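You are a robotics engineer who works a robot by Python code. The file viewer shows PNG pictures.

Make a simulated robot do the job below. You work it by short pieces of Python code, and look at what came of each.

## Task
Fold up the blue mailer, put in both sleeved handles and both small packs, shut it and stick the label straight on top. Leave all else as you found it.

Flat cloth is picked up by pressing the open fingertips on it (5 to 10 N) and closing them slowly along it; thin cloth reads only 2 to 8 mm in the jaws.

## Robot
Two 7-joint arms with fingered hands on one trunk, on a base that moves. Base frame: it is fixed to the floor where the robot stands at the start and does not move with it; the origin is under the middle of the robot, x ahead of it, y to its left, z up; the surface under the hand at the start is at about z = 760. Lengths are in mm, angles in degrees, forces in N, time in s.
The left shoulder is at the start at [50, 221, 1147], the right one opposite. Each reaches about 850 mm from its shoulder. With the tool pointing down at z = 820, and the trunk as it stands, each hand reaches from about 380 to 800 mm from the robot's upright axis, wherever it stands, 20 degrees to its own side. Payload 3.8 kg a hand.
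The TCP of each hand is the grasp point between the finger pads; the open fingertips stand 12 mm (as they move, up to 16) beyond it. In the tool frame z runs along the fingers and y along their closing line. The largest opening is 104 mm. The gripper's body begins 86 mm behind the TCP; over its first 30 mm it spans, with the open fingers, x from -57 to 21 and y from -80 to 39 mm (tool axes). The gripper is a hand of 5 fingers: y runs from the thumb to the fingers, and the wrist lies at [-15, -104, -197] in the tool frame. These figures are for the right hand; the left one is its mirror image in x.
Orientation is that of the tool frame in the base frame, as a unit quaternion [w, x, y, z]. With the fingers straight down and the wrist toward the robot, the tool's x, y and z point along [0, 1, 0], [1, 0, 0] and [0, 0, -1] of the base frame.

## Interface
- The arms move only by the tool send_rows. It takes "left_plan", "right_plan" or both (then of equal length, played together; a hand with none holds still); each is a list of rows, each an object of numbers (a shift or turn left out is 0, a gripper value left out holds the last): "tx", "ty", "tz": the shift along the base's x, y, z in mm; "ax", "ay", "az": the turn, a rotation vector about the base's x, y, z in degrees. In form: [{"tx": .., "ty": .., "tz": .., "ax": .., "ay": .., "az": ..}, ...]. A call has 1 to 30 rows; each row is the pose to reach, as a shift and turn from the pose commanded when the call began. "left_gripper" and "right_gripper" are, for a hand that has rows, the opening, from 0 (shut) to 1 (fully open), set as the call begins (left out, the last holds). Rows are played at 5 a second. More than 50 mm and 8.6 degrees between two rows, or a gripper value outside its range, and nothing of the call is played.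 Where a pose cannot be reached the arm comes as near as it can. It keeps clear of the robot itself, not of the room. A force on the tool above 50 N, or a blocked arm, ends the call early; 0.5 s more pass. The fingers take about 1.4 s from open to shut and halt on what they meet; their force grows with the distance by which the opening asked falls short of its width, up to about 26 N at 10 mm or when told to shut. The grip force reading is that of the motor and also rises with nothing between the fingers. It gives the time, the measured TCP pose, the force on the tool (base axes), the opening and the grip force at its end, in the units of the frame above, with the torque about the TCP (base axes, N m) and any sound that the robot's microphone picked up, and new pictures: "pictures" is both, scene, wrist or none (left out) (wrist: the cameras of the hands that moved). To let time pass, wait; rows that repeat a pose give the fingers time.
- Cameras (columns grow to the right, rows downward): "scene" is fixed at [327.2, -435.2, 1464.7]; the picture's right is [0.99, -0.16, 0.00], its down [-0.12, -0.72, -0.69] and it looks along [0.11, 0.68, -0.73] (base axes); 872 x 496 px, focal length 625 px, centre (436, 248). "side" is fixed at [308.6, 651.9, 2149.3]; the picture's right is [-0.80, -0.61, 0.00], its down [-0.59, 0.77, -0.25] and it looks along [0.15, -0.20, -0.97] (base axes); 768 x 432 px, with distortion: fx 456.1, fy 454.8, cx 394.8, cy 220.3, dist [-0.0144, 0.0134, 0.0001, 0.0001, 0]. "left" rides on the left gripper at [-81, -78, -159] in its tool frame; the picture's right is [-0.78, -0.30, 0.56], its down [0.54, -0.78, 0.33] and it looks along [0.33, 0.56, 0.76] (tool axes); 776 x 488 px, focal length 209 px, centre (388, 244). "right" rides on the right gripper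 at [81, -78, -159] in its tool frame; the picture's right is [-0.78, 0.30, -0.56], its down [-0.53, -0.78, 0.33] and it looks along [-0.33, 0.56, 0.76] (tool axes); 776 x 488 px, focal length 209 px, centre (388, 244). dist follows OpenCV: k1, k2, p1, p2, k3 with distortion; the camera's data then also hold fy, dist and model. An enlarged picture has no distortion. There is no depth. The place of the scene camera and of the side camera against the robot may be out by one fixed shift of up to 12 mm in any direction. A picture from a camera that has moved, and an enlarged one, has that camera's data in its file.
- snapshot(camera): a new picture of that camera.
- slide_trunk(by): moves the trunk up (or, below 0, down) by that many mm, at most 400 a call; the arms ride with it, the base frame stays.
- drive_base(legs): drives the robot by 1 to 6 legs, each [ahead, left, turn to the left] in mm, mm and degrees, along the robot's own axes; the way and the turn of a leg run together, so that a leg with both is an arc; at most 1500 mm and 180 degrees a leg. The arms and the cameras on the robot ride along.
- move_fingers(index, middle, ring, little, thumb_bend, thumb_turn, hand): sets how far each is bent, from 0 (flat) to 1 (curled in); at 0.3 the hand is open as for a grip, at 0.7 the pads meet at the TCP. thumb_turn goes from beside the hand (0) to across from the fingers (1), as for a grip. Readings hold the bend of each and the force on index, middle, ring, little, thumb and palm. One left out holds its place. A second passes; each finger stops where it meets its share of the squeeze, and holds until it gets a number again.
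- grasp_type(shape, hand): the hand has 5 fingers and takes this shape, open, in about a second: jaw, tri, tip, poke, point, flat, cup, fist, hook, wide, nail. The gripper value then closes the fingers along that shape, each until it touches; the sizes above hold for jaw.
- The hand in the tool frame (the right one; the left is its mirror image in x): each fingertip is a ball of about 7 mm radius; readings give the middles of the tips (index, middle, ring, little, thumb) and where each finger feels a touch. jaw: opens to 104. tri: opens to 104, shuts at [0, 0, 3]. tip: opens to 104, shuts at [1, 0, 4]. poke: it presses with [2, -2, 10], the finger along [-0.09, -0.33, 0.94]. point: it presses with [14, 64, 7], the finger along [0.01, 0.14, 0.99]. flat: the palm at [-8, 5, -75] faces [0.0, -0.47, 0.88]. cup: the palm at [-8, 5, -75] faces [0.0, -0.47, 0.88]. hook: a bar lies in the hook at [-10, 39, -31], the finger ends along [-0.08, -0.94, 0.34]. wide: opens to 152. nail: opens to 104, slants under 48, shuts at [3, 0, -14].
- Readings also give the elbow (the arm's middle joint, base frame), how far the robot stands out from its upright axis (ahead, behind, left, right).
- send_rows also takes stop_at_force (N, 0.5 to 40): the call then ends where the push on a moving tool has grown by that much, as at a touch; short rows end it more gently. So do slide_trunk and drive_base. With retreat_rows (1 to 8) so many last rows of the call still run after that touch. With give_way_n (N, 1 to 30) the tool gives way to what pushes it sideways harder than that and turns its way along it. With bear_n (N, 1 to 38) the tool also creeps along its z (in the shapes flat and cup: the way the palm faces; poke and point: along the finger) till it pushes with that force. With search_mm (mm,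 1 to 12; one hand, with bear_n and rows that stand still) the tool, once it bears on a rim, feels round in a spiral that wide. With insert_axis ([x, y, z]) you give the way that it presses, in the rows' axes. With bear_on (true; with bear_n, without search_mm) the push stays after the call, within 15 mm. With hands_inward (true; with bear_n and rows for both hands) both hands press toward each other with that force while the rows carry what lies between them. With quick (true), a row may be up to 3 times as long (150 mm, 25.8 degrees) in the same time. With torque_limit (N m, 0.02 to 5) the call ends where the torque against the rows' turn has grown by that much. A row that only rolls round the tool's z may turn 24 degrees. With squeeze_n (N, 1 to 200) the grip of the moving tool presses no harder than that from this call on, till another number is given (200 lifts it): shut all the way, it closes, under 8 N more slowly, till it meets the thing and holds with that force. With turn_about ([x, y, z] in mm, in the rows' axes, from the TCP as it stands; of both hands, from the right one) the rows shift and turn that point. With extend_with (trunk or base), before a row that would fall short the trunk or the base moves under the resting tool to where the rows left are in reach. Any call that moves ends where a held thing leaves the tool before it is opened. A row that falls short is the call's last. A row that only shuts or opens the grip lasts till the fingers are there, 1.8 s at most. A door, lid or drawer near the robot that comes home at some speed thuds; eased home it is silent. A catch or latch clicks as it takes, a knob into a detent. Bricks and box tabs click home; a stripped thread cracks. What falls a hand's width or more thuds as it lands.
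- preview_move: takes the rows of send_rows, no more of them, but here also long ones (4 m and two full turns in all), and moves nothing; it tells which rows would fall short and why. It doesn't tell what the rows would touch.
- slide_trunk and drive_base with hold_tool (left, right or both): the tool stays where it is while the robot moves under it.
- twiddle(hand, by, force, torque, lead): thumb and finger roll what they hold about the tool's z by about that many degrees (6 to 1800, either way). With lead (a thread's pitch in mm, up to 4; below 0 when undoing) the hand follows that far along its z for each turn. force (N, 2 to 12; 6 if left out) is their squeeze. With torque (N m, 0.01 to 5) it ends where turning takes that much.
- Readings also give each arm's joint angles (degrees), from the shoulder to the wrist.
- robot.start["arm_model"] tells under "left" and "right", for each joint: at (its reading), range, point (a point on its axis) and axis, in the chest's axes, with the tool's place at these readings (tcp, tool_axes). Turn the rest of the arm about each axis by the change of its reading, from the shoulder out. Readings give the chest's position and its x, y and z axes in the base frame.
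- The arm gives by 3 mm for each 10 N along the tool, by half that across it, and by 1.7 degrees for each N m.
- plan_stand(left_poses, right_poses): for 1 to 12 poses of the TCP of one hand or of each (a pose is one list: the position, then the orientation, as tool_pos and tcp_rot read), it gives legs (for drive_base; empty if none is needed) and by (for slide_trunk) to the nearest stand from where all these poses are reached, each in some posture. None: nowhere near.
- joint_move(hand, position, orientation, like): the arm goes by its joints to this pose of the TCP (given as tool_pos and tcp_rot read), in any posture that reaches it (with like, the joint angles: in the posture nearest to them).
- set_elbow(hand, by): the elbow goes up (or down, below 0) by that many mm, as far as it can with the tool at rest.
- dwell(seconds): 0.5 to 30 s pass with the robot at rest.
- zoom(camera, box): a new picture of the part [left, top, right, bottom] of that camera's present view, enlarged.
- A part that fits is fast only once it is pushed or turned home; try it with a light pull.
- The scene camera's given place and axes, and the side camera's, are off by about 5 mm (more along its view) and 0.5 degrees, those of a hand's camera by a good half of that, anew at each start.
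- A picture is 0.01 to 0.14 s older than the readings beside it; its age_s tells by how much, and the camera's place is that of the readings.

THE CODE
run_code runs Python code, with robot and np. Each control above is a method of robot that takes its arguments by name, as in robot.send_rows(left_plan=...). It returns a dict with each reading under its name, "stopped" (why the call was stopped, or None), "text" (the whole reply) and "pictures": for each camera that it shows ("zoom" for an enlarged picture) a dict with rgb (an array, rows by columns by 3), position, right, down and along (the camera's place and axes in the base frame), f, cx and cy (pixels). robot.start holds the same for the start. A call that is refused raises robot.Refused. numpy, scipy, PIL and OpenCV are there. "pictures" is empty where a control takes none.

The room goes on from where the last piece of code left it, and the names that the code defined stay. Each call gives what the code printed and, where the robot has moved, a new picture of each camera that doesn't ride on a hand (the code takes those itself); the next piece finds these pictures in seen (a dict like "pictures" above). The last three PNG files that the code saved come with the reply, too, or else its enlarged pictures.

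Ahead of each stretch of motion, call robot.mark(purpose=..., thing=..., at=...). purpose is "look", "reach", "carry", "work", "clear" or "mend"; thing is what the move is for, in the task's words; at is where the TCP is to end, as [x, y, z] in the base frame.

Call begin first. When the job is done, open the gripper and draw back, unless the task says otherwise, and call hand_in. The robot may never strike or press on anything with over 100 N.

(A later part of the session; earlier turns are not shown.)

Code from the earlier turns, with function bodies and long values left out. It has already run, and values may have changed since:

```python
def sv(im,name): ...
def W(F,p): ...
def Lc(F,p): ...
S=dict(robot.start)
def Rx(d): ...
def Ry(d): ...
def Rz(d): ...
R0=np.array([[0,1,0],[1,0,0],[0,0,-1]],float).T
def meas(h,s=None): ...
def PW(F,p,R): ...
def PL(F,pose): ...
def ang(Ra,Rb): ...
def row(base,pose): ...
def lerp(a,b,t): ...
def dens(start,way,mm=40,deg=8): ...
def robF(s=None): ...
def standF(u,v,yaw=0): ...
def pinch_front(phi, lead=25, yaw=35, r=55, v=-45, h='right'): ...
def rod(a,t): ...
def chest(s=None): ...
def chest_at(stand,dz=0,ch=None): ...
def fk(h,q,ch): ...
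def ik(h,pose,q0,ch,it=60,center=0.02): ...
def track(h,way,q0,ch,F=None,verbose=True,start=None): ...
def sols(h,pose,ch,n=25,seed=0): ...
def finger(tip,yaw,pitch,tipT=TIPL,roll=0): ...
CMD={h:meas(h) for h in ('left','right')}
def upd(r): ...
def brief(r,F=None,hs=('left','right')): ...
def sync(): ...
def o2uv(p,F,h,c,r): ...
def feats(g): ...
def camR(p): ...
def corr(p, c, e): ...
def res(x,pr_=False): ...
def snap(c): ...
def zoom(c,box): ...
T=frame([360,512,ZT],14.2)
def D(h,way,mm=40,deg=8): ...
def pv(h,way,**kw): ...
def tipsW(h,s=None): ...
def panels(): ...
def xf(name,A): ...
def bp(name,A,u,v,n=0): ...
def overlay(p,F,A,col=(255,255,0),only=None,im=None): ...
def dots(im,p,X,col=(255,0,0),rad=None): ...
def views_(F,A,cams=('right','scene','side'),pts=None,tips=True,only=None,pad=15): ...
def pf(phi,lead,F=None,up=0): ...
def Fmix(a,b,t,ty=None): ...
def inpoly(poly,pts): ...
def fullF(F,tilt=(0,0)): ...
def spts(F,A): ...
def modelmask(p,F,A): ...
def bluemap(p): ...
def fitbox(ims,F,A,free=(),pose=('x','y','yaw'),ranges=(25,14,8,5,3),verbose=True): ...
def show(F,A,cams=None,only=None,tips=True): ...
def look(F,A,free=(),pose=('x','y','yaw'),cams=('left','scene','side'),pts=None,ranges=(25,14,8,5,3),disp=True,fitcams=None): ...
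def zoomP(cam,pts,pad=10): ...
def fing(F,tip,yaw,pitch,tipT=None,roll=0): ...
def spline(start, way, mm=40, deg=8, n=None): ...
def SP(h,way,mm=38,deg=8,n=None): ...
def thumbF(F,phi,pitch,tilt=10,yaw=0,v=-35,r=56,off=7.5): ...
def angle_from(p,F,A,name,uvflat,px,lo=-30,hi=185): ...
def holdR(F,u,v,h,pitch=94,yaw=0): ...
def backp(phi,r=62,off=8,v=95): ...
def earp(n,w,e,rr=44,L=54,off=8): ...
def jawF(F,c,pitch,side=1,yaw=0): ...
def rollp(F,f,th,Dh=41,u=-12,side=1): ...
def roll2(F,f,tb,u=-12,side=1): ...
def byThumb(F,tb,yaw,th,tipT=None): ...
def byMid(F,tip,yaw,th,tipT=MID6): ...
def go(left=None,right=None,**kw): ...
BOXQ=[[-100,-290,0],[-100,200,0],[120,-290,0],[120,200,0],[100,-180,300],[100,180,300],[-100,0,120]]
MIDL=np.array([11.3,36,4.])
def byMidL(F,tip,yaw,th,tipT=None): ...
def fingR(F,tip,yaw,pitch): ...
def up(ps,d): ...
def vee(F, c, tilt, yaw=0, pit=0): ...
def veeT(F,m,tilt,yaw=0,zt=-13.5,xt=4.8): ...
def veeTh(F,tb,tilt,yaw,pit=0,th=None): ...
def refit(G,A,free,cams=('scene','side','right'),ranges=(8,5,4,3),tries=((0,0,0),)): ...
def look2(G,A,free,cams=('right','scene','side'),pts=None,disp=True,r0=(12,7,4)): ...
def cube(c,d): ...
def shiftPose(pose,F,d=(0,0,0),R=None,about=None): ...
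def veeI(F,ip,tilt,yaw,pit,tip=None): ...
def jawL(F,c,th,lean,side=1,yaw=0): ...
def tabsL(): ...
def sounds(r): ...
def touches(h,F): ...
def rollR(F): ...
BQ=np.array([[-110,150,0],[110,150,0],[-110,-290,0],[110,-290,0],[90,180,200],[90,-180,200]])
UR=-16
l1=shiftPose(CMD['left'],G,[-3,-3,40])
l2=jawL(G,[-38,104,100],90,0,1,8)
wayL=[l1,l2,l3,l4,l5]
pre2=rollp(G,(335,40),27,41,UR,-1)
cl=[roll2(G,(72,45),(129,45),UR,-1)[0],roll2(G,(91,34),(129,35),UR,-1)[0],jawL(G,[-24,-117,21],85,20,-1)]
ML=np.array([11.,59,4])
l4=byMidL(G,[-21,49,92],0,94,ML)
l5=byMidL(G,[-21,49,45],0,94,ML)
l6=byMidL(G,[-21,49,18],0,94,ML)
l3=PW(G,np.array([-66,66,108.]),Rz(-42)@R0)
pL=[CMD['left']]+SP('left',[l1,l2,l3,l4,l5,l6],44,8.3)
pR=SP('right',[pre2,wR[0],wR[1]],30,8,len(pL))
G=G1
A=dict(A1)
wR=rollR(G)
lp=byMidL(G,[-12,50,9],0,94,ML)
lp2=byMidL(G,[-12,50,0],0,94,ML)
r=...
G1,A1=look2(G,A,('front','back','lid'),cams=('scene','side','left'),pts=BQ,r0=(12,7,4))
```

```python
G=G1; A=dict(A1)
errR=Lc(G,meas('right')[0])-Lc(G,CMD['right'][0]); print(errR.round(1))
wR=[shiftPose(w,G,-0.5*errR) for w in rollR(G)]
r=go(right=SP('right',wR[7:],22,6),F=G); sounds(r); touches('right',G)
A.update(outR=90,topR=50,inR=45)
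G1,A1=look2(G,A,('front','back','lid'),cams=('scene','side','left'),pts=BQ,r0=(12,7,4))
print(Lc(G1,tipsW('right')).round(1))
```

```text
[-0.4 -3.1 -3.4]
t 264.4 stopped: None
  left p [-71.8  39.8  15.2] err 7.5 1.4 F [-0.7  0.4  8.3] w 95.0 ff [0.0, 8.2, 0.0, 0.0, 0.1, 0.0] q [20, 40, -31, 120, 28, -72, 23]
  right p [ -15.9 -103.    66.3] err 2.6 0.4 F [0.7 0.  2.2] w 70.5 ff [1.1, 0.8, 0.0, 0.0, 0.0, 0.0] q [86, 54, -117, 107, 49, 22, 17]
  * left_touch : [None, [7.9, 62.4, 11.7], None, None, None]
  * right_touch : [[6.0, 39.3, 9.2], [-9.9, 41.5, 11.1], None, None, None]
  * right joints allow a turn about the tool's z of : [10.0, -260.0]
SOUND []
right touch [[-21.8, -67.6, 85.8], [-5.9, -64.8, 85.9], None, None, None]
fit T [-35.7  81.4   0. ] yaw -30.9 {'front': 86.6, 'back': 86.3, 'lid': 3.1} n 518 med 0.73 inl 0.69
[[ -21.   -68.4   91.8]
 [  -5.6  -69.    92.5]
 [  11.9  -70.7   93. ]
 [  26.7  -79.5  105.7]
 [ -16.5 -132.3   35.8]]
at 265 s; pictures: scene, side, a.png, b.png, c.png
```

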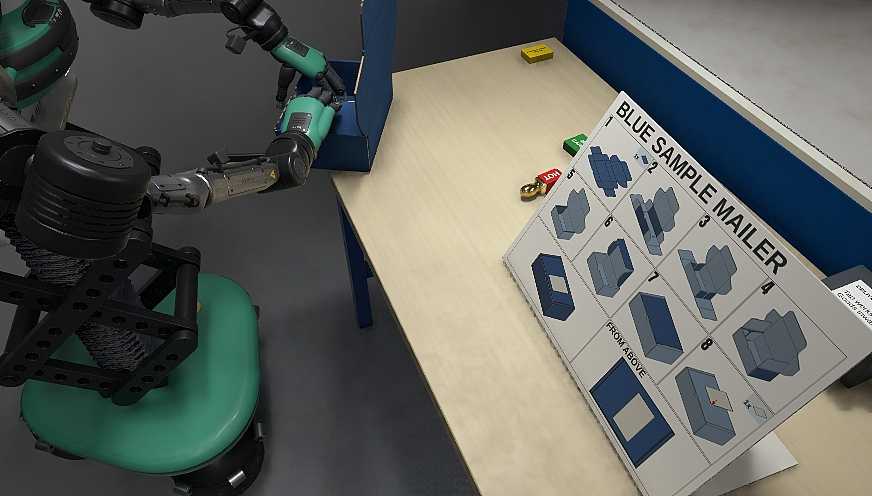

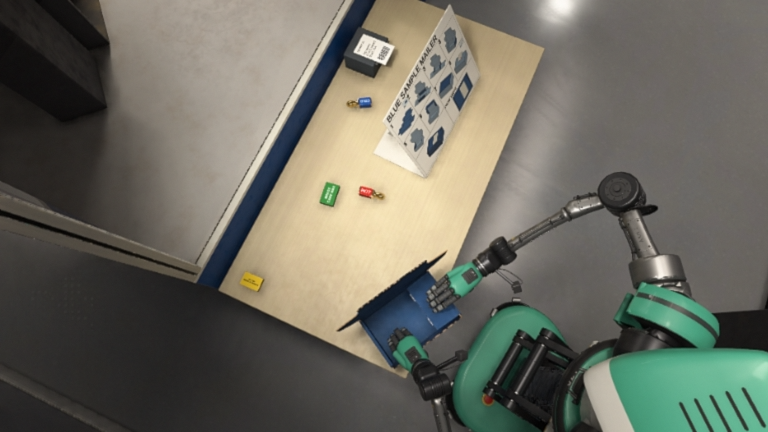

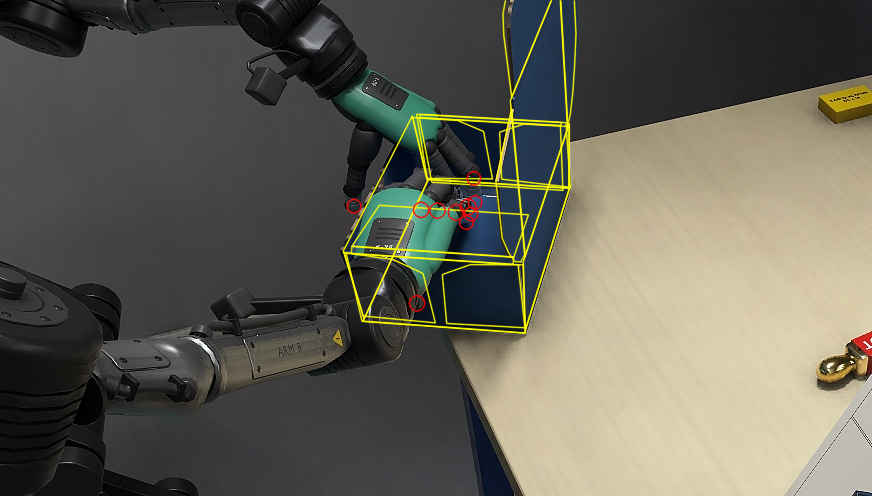

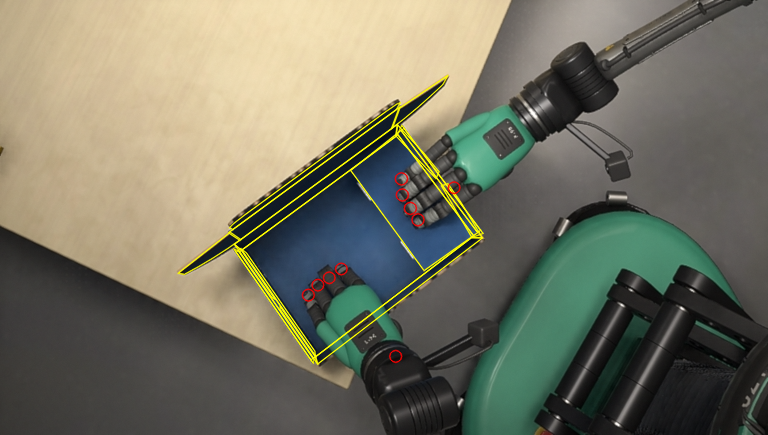

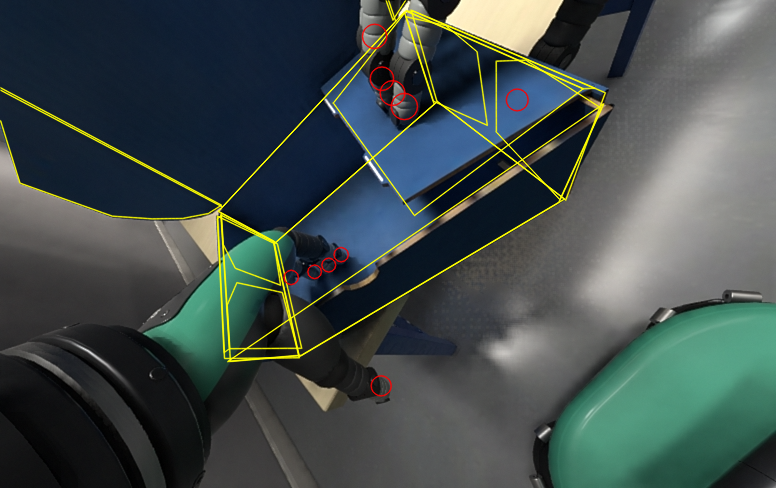

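```python
G=G1; A=dict(A1)
errR=Lc(G,meas('right')[0])-Lc(G,CMD['right'][0]); print(errR.round(1))
def aboutThumb(F,tb,th,Dd,u=UR):
    t=np.radians(th); y=np.array([-np.sin(t),np.cos(t)]); f=np.array(tb,float)+Dd*y
    return rollp(F,f,th,Dd/2,u,-1),f
wa=[aboutThumb(G,(130,37),55,78),aboutThumb(G,(130,38),62,74),aboutThumb(G,(130,39),69,71),aboutThumb(G,(130,40),76,70),aboutThumb(G,(130,40),82,70)]
print([f.round() for w,f in wa]); wa=[w for w,f in wa]
wb=[aboutThumb(G,(129.5,36),87,45)[0],aboutThumb(G,(129,30),88,22)[0],jawL(G,[-24,-117,21],85,20,-1)]
r=pv('right',wa+wb)
r=go(right=wa,F=G,right_gripper=0.52,squeeze_n=10); sounds(r); touches('right',G)
A.update(outR=90,topR=62,inR=65)
G1,A1=look2(G,A,('front','back','lid'),cams=('scene','side','left'),pts=BOXQ,r0=(12,7,4))
print(Lc(G1,tipsW('right')).round(1))
```

```text
[-0.1 -2.4 -0.9]
[array([66., 82.]), array([65., 73.]), array([64., 64.]), array([62., 57.]), array([61., 50.])]
every row is in reach
t 268.1 stopped: None
  left p [-71.8  40.   15. ] err 7.3 1.4 F [1.6 2.3 7.6] w 95.1 ff [0.0, 7.6, 0.1, 0.0, 0.0, 0.0] q [20, 40, -31, 120, 28, -72, 23]
  right p [-15.2 -99.9  49.1] err 4.1 0.3 F [-1.5 -2.4  1.1] w 49.4 ff [2.0, 0.4, 0.0, 0.0, 2.8, 0.0] q [121, 27, -144, 109, 57, 1, 41]
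  * left_touch : [None, [7.9, 61.9, 11.1], None, None, None]
  * right_touch : [[6.0, 27.1, 8.6], [-12.0, 29.5, 9.7], None, None, [-0.3, -24.9, 4.2]]
  * right joints allow a turn about the tool's z of : [160.0, 0.0]
SOUND []
right touch [[-21.0, -71.8, 44.3], [-3.0, -69.4, 43.6], None, None, [-15.0, -124.0, 41.5]]
fit T [-35.8  81.2   0. ] yaw -30.8 {'front': 87.0, 'back': 86.0, 'lid': 3.7} n 546 med 0.74 inl 0.71
[[ -20.3  -68.1   48.8]
 [  -4.1  -65.7   49.6]
 [  12.3  -66.2   53.2]
 [  26.7  -70.9   65.4]
 [ -15.8 -130.7   42. ]]
at 268 s; pictures: scene, side, a.png, b.png, c.png
```

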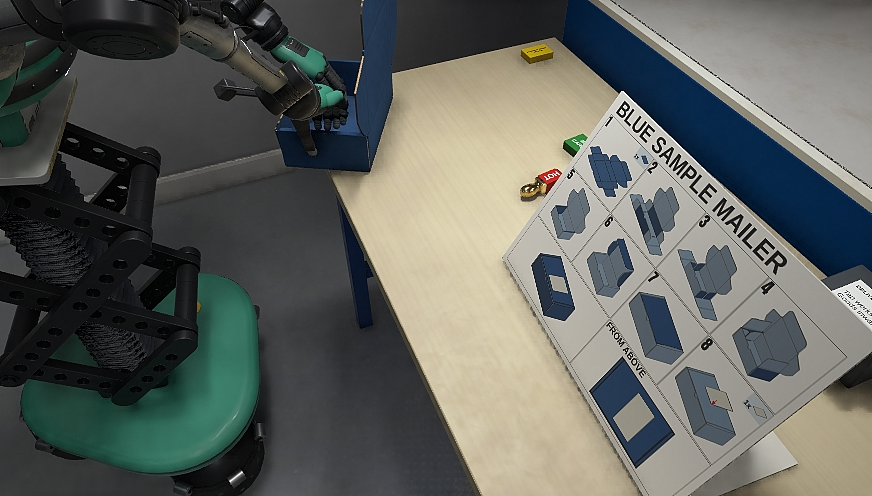

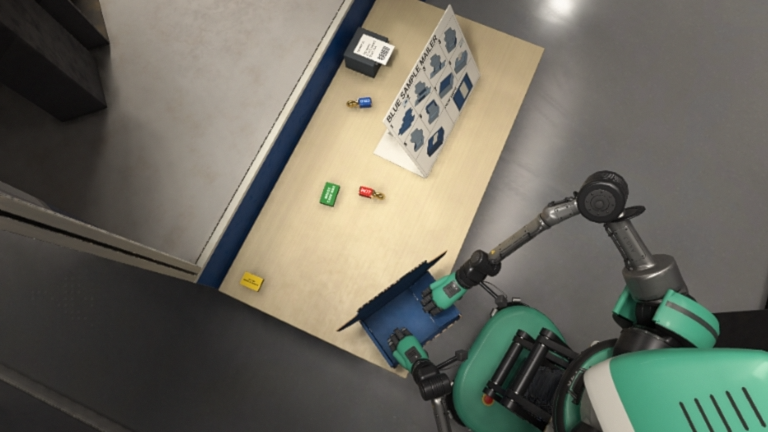

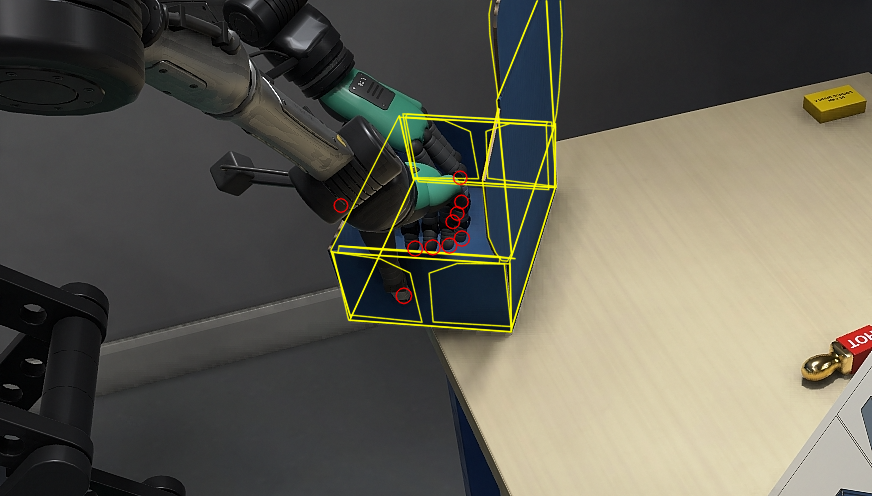

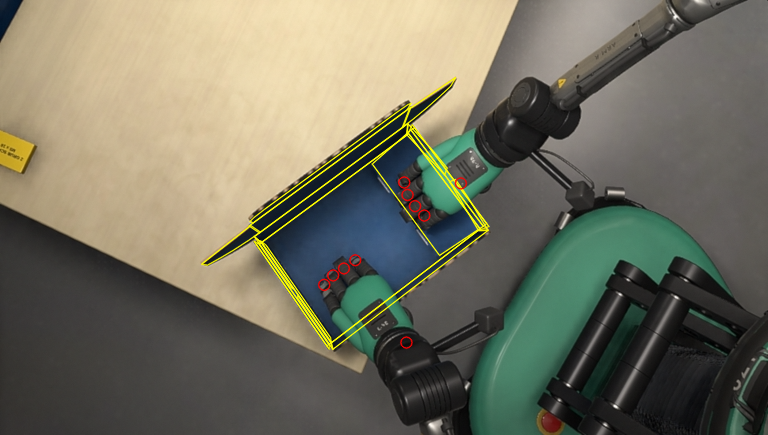

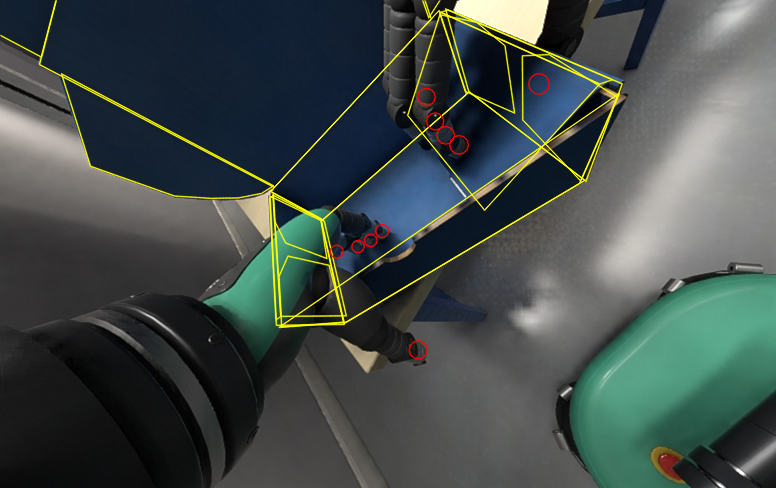

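```python
G=G1; A=dict(A1)
errR=Lc(G,meas('right')[0])-Lc(G,CMD['right'][0]); print(errR.round(1))
b1=jawL(G,np.array([-20,-108.5,37])-errR*0.7,85,10,-1); b2=jawL(G,np.array([-24,-117.5,29])-errR*0.7,85,19,-1)
R0_=CMD['right']
r=go(right=[lerp(R0_,b1,s) for s in (0.35,0.7,1,1)],F=G,right_gripper=0.25,squeeze_n=10); sounds(r); touches('right',G)
print(Lc(G,tipsW('right')).round(1))
if S['right_width']<36 and not r.get('stopped'):
    R0_=CMD['right']
    r=go(right=[lerp(R0_,b2,s) for s in (0.25,0.5,0.75,1,1)],F=G,right_gripper=0.0,squeeze_n=10); sounds(r); touches('right',G)
A.update(outR=90,topR=80,inR=95)
G1,A1=look2(G,A,('front','back','lid'),cams=('scene','side','left'),pts=BOXQ,r0=(12,7,4),disp=False)
print(Lc(G1,tipsW('right')).round(1))
show(G1,A1,('side',))
def tabsR(F):
    z=zoomP('left',W(F,np.array([[-80,-114,-5],[80,-114,-5],[-80,-114,100],[80,-114,100]])),4); sv(z['rgb'],'b.png')
    z=zoomP('side',W(F,np.array([[-90,-130,80],[90,-130,80],[-90,-60,0],[90,-60,0]])),3); sv(z['rgb'],'c.png')
tabsR(G1)
```

```text
[ 0.8 -4.   0.3]
t 273.6 stopped: None
  left p [-71.6  41.5  14.9] err 7.4 1.3 F [-0.6  2.2  8. ] w 93.9 ff [0.0, 8.3, 0.0, 0.0, 0.0, 0.1] q [20, 40, -31, 120, 28, -73, 23]
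  right p [ -21.8 -108.    35.7] err 2.8 0.5 F [-0.2  0.3  1.4] w 36.8 ff [1.4, 1.0, 0.0, 0.0, 3.2, 0.0] q [108, 36, -130, 102, -48, 17, 142]
  * left_touch : [None, [8.7, 60.0, 11.0], None, None, None]
  * right_touch : [[5.6, 20.1, 7.0], [-10.7, 21.1, 6.3], None, None, [1.0, -15.1, 3.2]]
  * right joints allow a turn about the tool's z of : [10.0, -340.0]
SOUND []
right touch [[-28.2, -87.4, 31.5], [-12.0, -86.4, 29.6], None, None, [-23.5, -122.8, 31.4]]
[[ -28.5  -82.5   36.1]
 [ -10.9  -82.1   33.1]
 [   4.9  -78.4   33.5]
 [  21.8  -84.3   42.4]
 [ -22.9 -128.3   32.5]]
fit T [-37.9  83.7   0. ] yaw -32.4 {'front': 87.0, 'back': 86.2, 'lid': 3.4} n 504 med 0.73 inl 0.71
[[ -23.2  -84.2   36.1]
 [  -5.7  -83.4   33.1]
 [  10.1  -79.2   33.5]
 [  27.1  -84.6   42.4]
 [ -16.4 -129.8   32.5]]
at 276 s; pictures: scene, side, a.png, b.png, c.png
```

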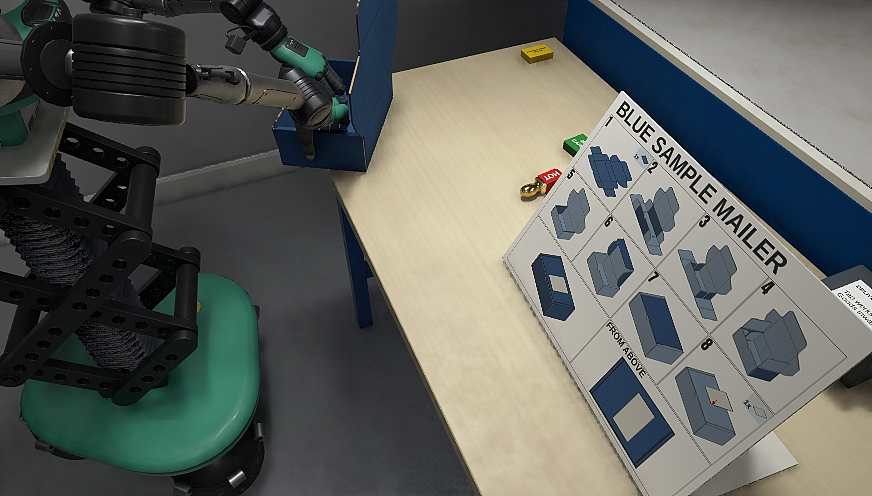

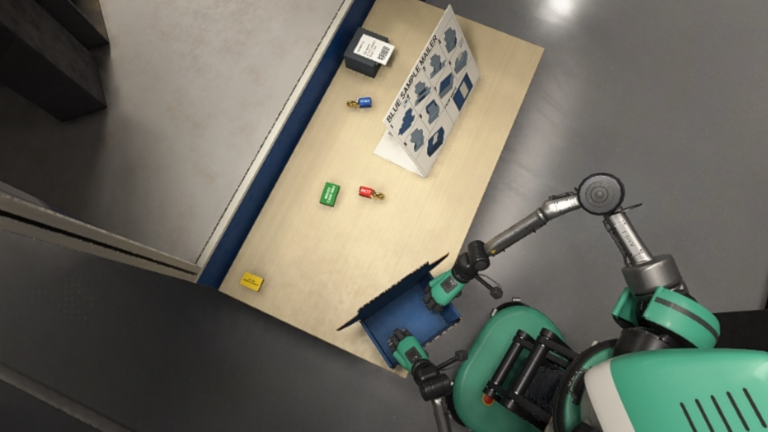

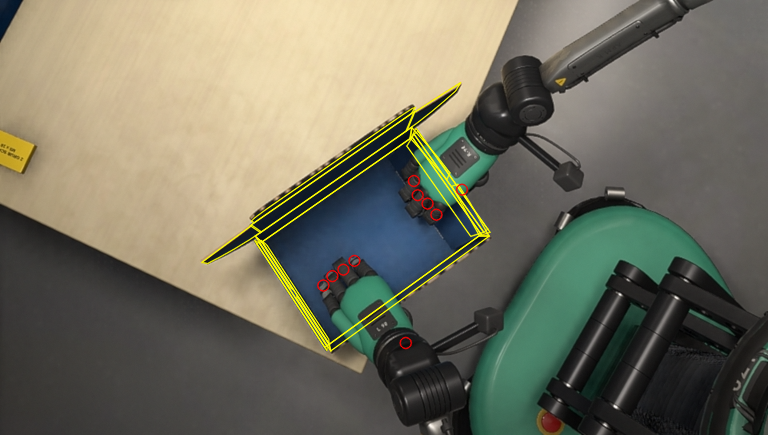

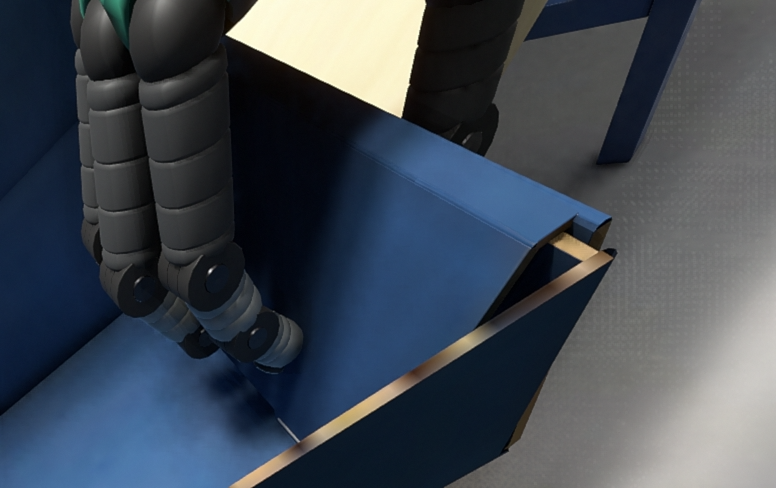

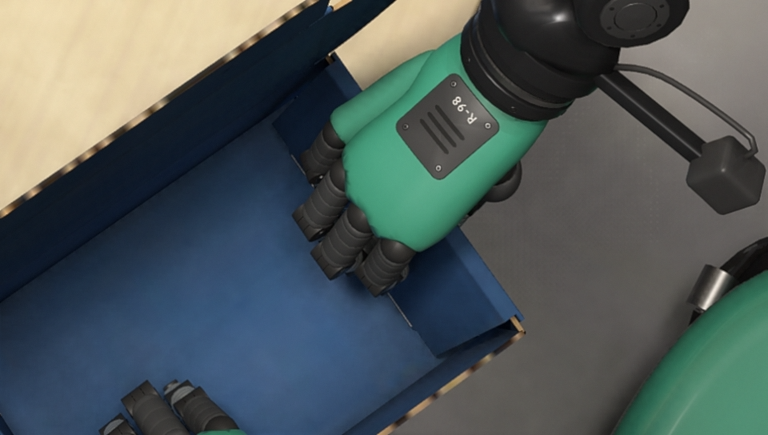

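```python
G=G1; A=dict(A1)
errR=Lc(G,meas('right')[0])-Lc(G,CMD['right'][0]); print(errR.round(1))
b2=jawL(G,np.array([-21,-118,29])-errR*0.7,85,19,-1)
R0_=CMD['right']
pv('right',[b2,up(b2,-20)])
r=go(right=[lerp(R0_,b2,s) for s in (0.2,0.45,0.7,0.9,1,1)],F=G,right_gripper=0.0,squeeze_n=14); sounds(r); touches('right',G)
G1,A1=look2(G,A,('front','back','lid'),cams=('scene','side','left'),pts=BOXQ,r0=(12,7,4),disp=False)
print(Lc(G1,tipsW('right')).round(1))
show(G1,A1,('side',)); tabsR(G1)
```

```text
[-1.2 -2.3 -1.1]
every row is in reach
t 279.7 stopped: None
  left p [-68.5  38.9  15.9] err 8.8 1.4 F [ 0.1 -0.1  9.1] w 94.9 ff [0.0, 9.1, 0.0, 0.0, 0.1, 0.1] q [20, 40, -31, 120, 28, -72, 23]
  right p [ -17.2 -115.    33.9] err 5.3 1.1 F [2.9 5.  8.7] w 24.8 ff [6.7, 5.6, 0.3, 3.4, 9.3, 0.0] q [101, 39, -123, 98, -41, 26, 137]
  * left_touch : [None, [9.8, 61.1, 12.5], None, None, None]
  * right_touch : [[4.1, 12.2, 4.1], [-11.1, 15.5, 2.7], None, [-43.4, 14.5, -11.2], [-0.2, -8.9, 2.4]]
  * right joints allow a turn about the tool's z of : [20.0, -330.0]
SOUND []
right touch [[-22.0, -102.5, 32.4], [-7.1, -99.3, 29.3], None, [27.9, -101.5, 32.4], [-18.0, -123.7, 30.8]]
fit T [-38.2  84.2   0. ] yaw -32.7 {'front': 87.2, 'back': 86.0, 'lid': 3.6} n 511 med 0.75 inl 0.68
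[[ -21.9  -97.1   34.3]
 [  -5.5  -96.9   31. ]
 [   9.8  -93.6   27.3]
 [  27.7  -96.6   33.4]
 [ -16.2 -129.7   32.6]]
at 282 s; pictures: scene, side, a.png, b.png, c.png
```

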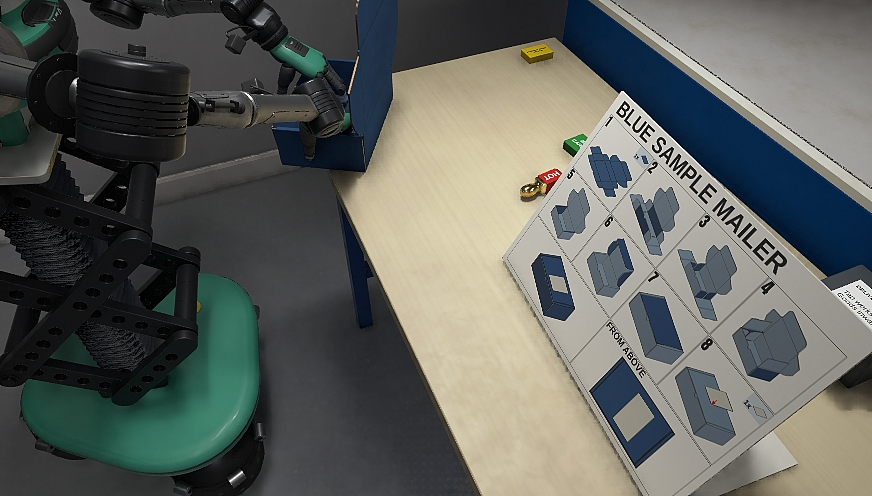

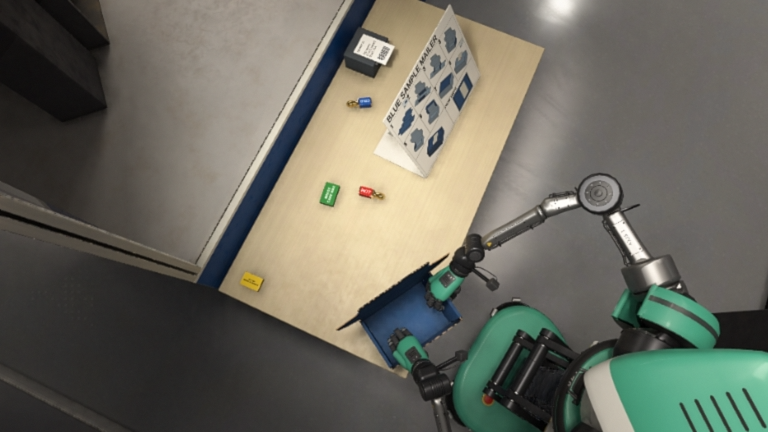

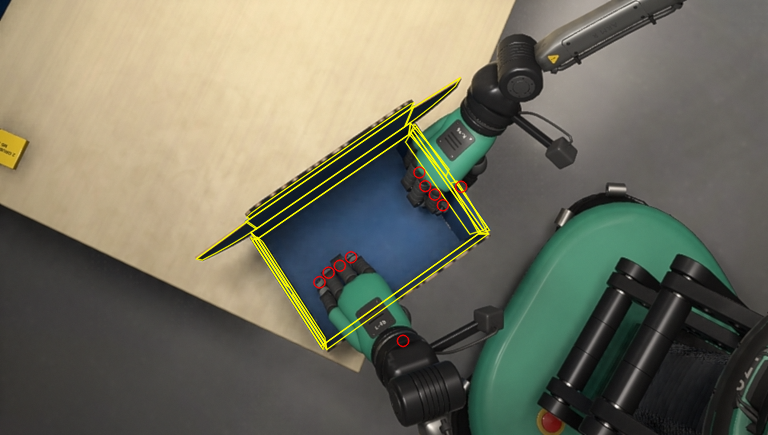

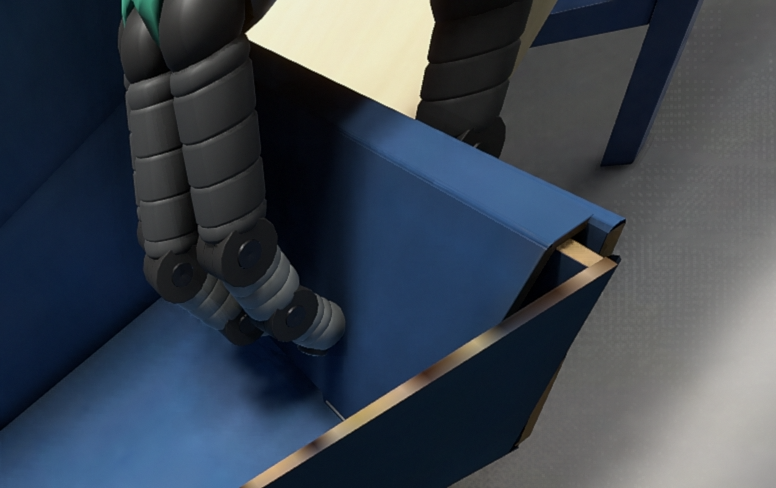

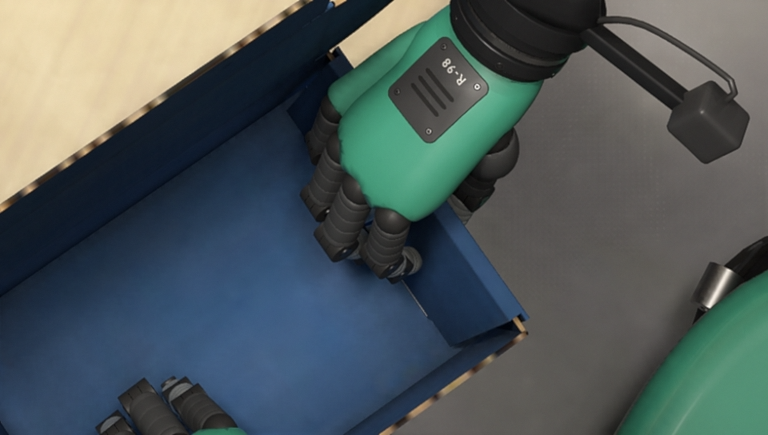

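```python
G=G1; A=dict(A1)
t=shiftPose(CMD['right'],G,[1.5,0,8])
r=go(right=[lerp(CMD['right'],t,0.6),t,t,t],F=G,right_gripper=0.0,squeeze_n=16); sounds(r); touches('right',G)
G1,A1=look2(G,A,('front','back','lid'),cams=('scene','side','left'),pts=BOXQ,r0=(12,7,4),disp=False)
print(Lc(G1,tipsW('right')).round(1))
show(G1,A1,('side',)); tabsR(G1)
```

```text
t 285.5 stopped: None
  left p [-69.   35.5  15.7] err 8.1 1.3 F [-0.2 -1.1  8.1] w 94.6 ff [0.0, 8.0, 0.1, 0.0, 0.0, 0.0] q [20, 40, -31, 120, 28, -72, 23]
  right p [ -19.  -118.6   35.8] err 3.0 0.5 F [0.3 2.9 0.6] w 17.2 ff [6.2, 4.3, 0.3, 2.1, 10.6, 0.1] q [102, 39, -124, 98, -41, 26, 138]
  * left_mean force : [-0.25, -1.49, 8.12]
  * left_touch : [None, [6.0, 60.6, 10.6], None, None, None]
  * right_mean force : [0.87, 2.81, -0.35]
  * right_touch : [[6.0, 11.1, 3.9], [-10.5, 12.0, 3.5], None, [-44.3, 11.2, -11.5], [0.6, -7.9, 2.8]]
  * right joints allow a turn about the tool's z of : [20.0, -330.0]
SOUND []
right touch [[-25.7, -107.2, 34.9], [-9.9, -106.2, 30.1], None, [26.9, -108.0, 33.4], [-20.6, -126.2, 32.7]]
fit T [-40.9  82.6   0. ] yaw -33.8 {'front': 86.7, 'back': 86.4, 'lid': 3.2} n 538 med 0.71 inl 0.64
[[ -21.8 -100.5   35.2]
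 [  -6.2  -98.5   31.2]
 [  10.4  -96.3   30.7]
 [  28.7  -99.7   35.7]
 [ -17.5 -129.4   32.1]]
at 288 s; pictures: scene, side, a.png, b.png, c.png
```

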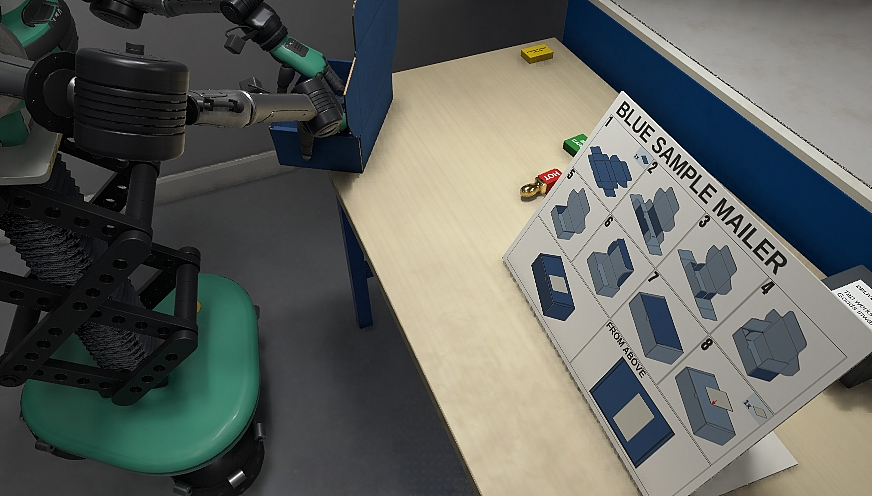

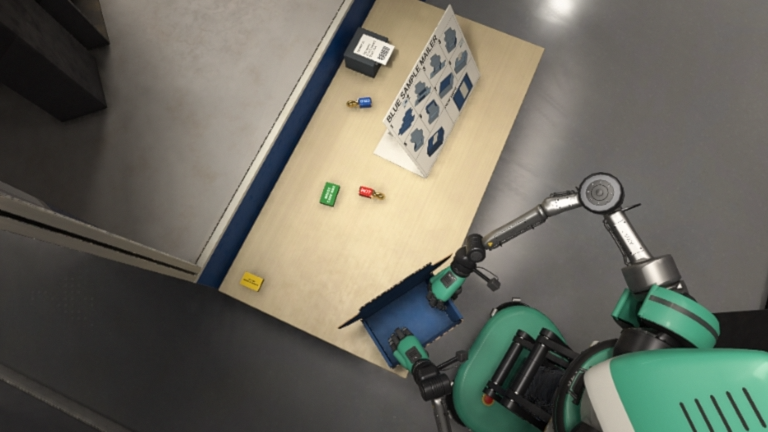

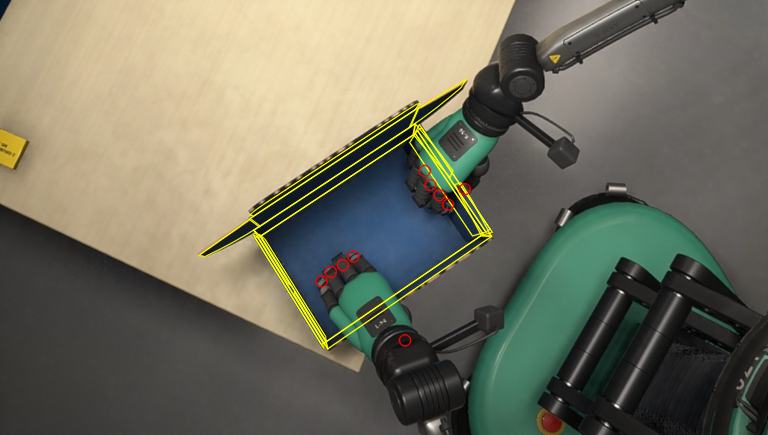

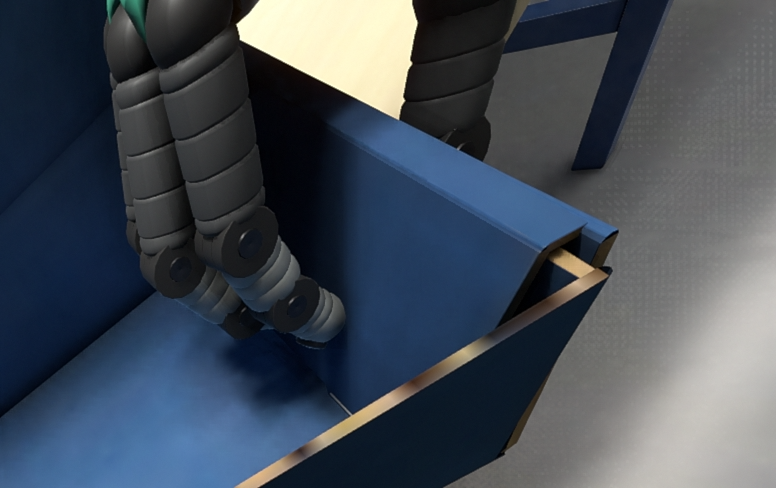

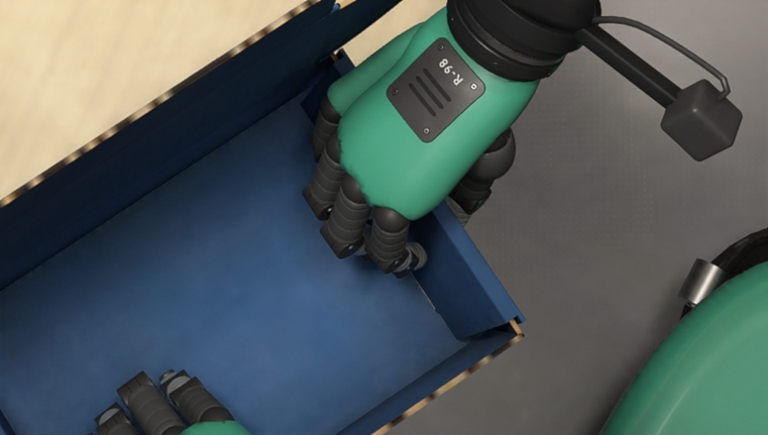

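```python
G=G1; A=dict(A1)
pm=Lc(G,meas('right')[0])
t=shiftPose(CMD['right'],G,[0,-2.5,2.5],Rx(3),pm)
r=go(right=[t,t,t,t],F=G,right_gripper=0.0,squeeze_n=26); sounds(r); touches('right',G)
G1,A1=look2(G,A,('front','back','lid'),cams=('scene','side','left'),pts=BOXQ,r0=(12,7,4),disp=False)
print(Lc(G1,tipsW('right')).round(1))
show(G1,A1,('side',)); tabsR(G1)
```

```text
t 290.9 stopped: None
  left p [-68.6  37.5  16.2] err 8.5 1.5 F [-1.  -1.  10.4] w 95.1 ff [0.1, 10.0, 0.1, 0.0, 0.0, 0.1] q [19, 40, -31, 121, 28, -72, 23]
  right p [ -13.9 -118.5   38.2] err 2.7 0.4 F [1.3 2.1 0.1] w 9.9 ff [13.1, 5.4, 0.0, 0.4, 17.6, 0.0] q [99, 42, -121, 99, -40, 26, 134]
  * left_mean force : [-1.41, -1.66, 10.13]
  * left_touch : [None, [7.5, 62.5, 11.6], None, None, None]
  * right_mean force : [0.98, 0.93, -0.02]
  * right_touch : [[6.9, 7.2, 2.7], [-9.5, 6.7, 1.8], None, [-41.9, 7.0, -13.1], [-0.1, -1.7, 2.3]]
  * right joints allow a turn about the tool's z of : [20.0, -330.0]
SOUND []
right touch [[-21.3, -111.3, 38.8], [-5.5, -111.3, 34.4], None, [30.0, -111.5, 38.1], [-14.5, -119.9, 35.8]]
fit T [-38.2  84.8   0. ] yaw -34.2 {'front': 86.5, 'back': 86.3, 'lid': 3.2} n 513 med 0.76 inl 0.59
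[[ -22.3 -111.2   38.7]
 [  -5.6 -109.8   33.2]
 [  11.9 -106.9   32.3]
 [  29.7 -108.6   39.2]
 [ -15.6 -128.3   36.2]]
at 294 s; pictures: scene, side, a.png, b.png, c.png
```

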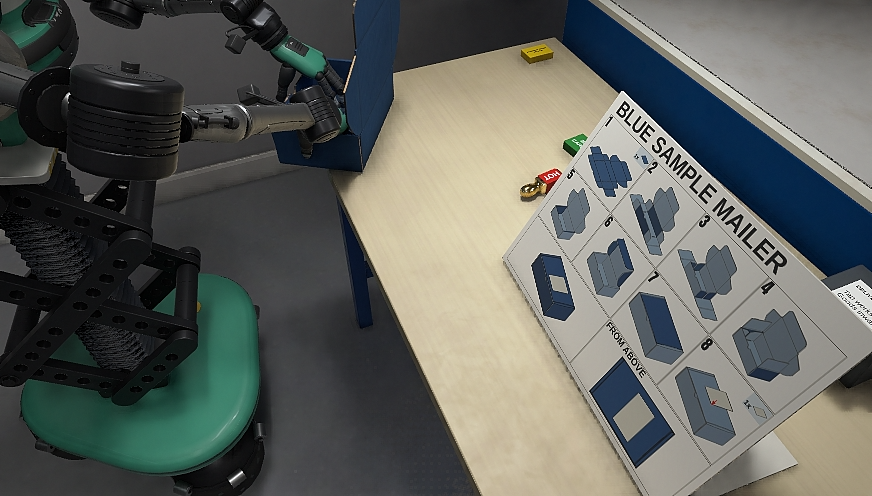

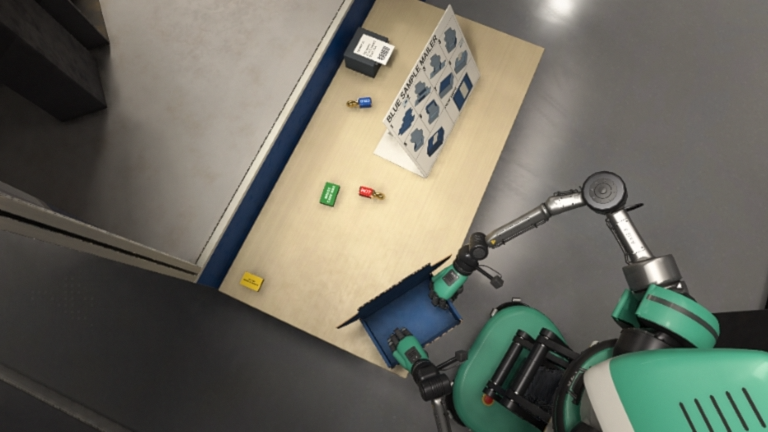

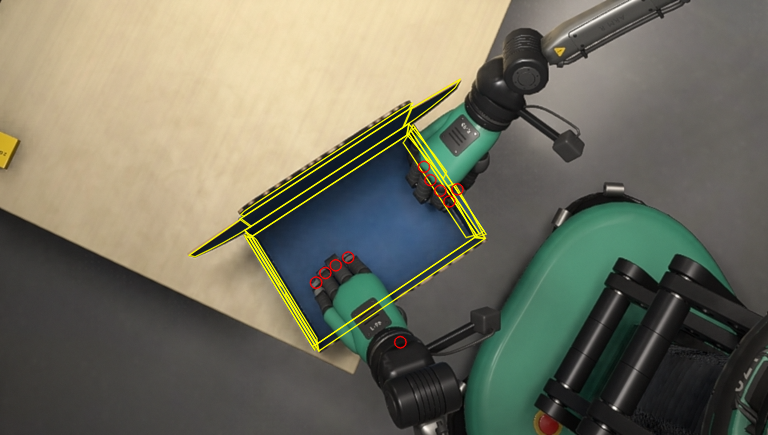

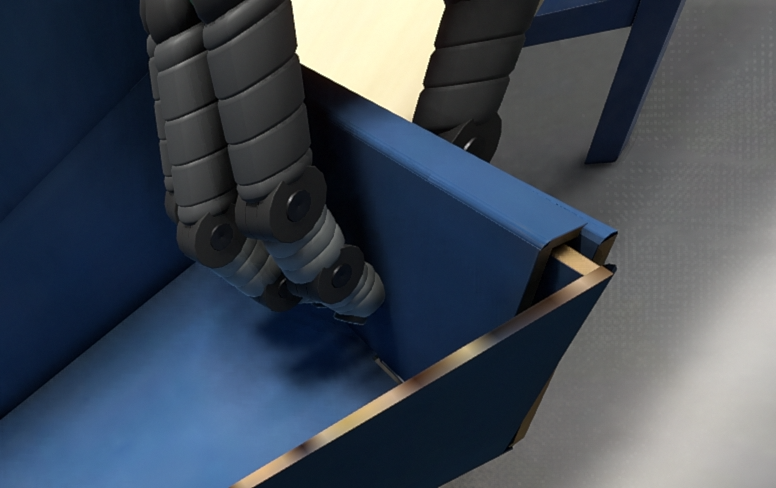

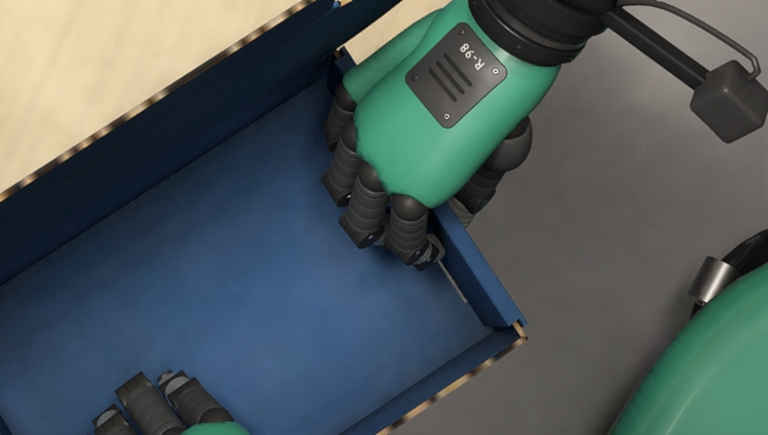

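```python
G=G1; A=dict(A1)
pm=Lc(G,meas('right')[0]); print(pm.round(1), PL(G,meas('right'))[1].round(2))
a=shiftPose(CMD['right'],G,[-3,1,-12],Ry(1.5)@Rx(-4),pm)
robot.mark(purpose='work',thing='top of the right inner wall of the blue mailer',at=[float(x) for x in up(a,-18)[0]])
r=go(right=[lerp(CMD['right'],a,0.25),lerp(CMD['right'],a,0.7),a,up(a,-5),up(a,-9)],F=G,right_gripper=0.0,squeeze_n=10); sounds(r); touches('right',G)
print(Lc(G,tipsW('right')).round(1))
tabsR(G)
```

```text
[ -14.2 -121.9   38.2] [[-0.95 -0.   -0.32]
 [-0.05  0.99  0.12]
 [ 0.32  0.13 -0.94]]
t 294.9 stopped: None
  left p [-70.2  34.3  14.9] err 7.1 1.2 F [1.9 0.4 6.8] w 95.1 ff [0.0, 7.5, 0.0, 0.1, 0.0, 0.0] q [20, 40, -31, 120, 28, -72, 23]
  right p [ -16.8 -119.8   22.9] err 3.7 0.6 F [-0.  -2.6 11.5] w 9.5 ff [5.0, 2.3, 0.9, 0.0, 10.6, 0.2] q [99, 38, -123, 96, -40, 27, 136]
  * left_touch : [None, [8.5, 62.9, 10.9], None, None, None]
  * right_touch : [[6.2, 5.3, 2.9], [-9.6, 4.2, 1.9], [-27.3, 5.1, -1.8], None, [1.1, -4.5, 3.5]]
  * right joints allow a turn about the tool's z of : [20.0, -330.0]
  * heard : click, click
SOUND ['heard: click, click']
right touch [[-23.7, -114.5, 22.7], [-8.5, -115.2, 18.1], [9.4, -114.1, 15.5], None, [-19.0, -124.1, 19.7]]
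[[ -22.9 -109.9   23. ]
 [  -8.3 -109.4   18.7]
 [   9.  -108.9   15.4]
 [  27.2 -108.1   21.4]
 [ -18.9 -129.6   19.9]]
at 295 s; pictures: scene, side, b.png, c.png
```

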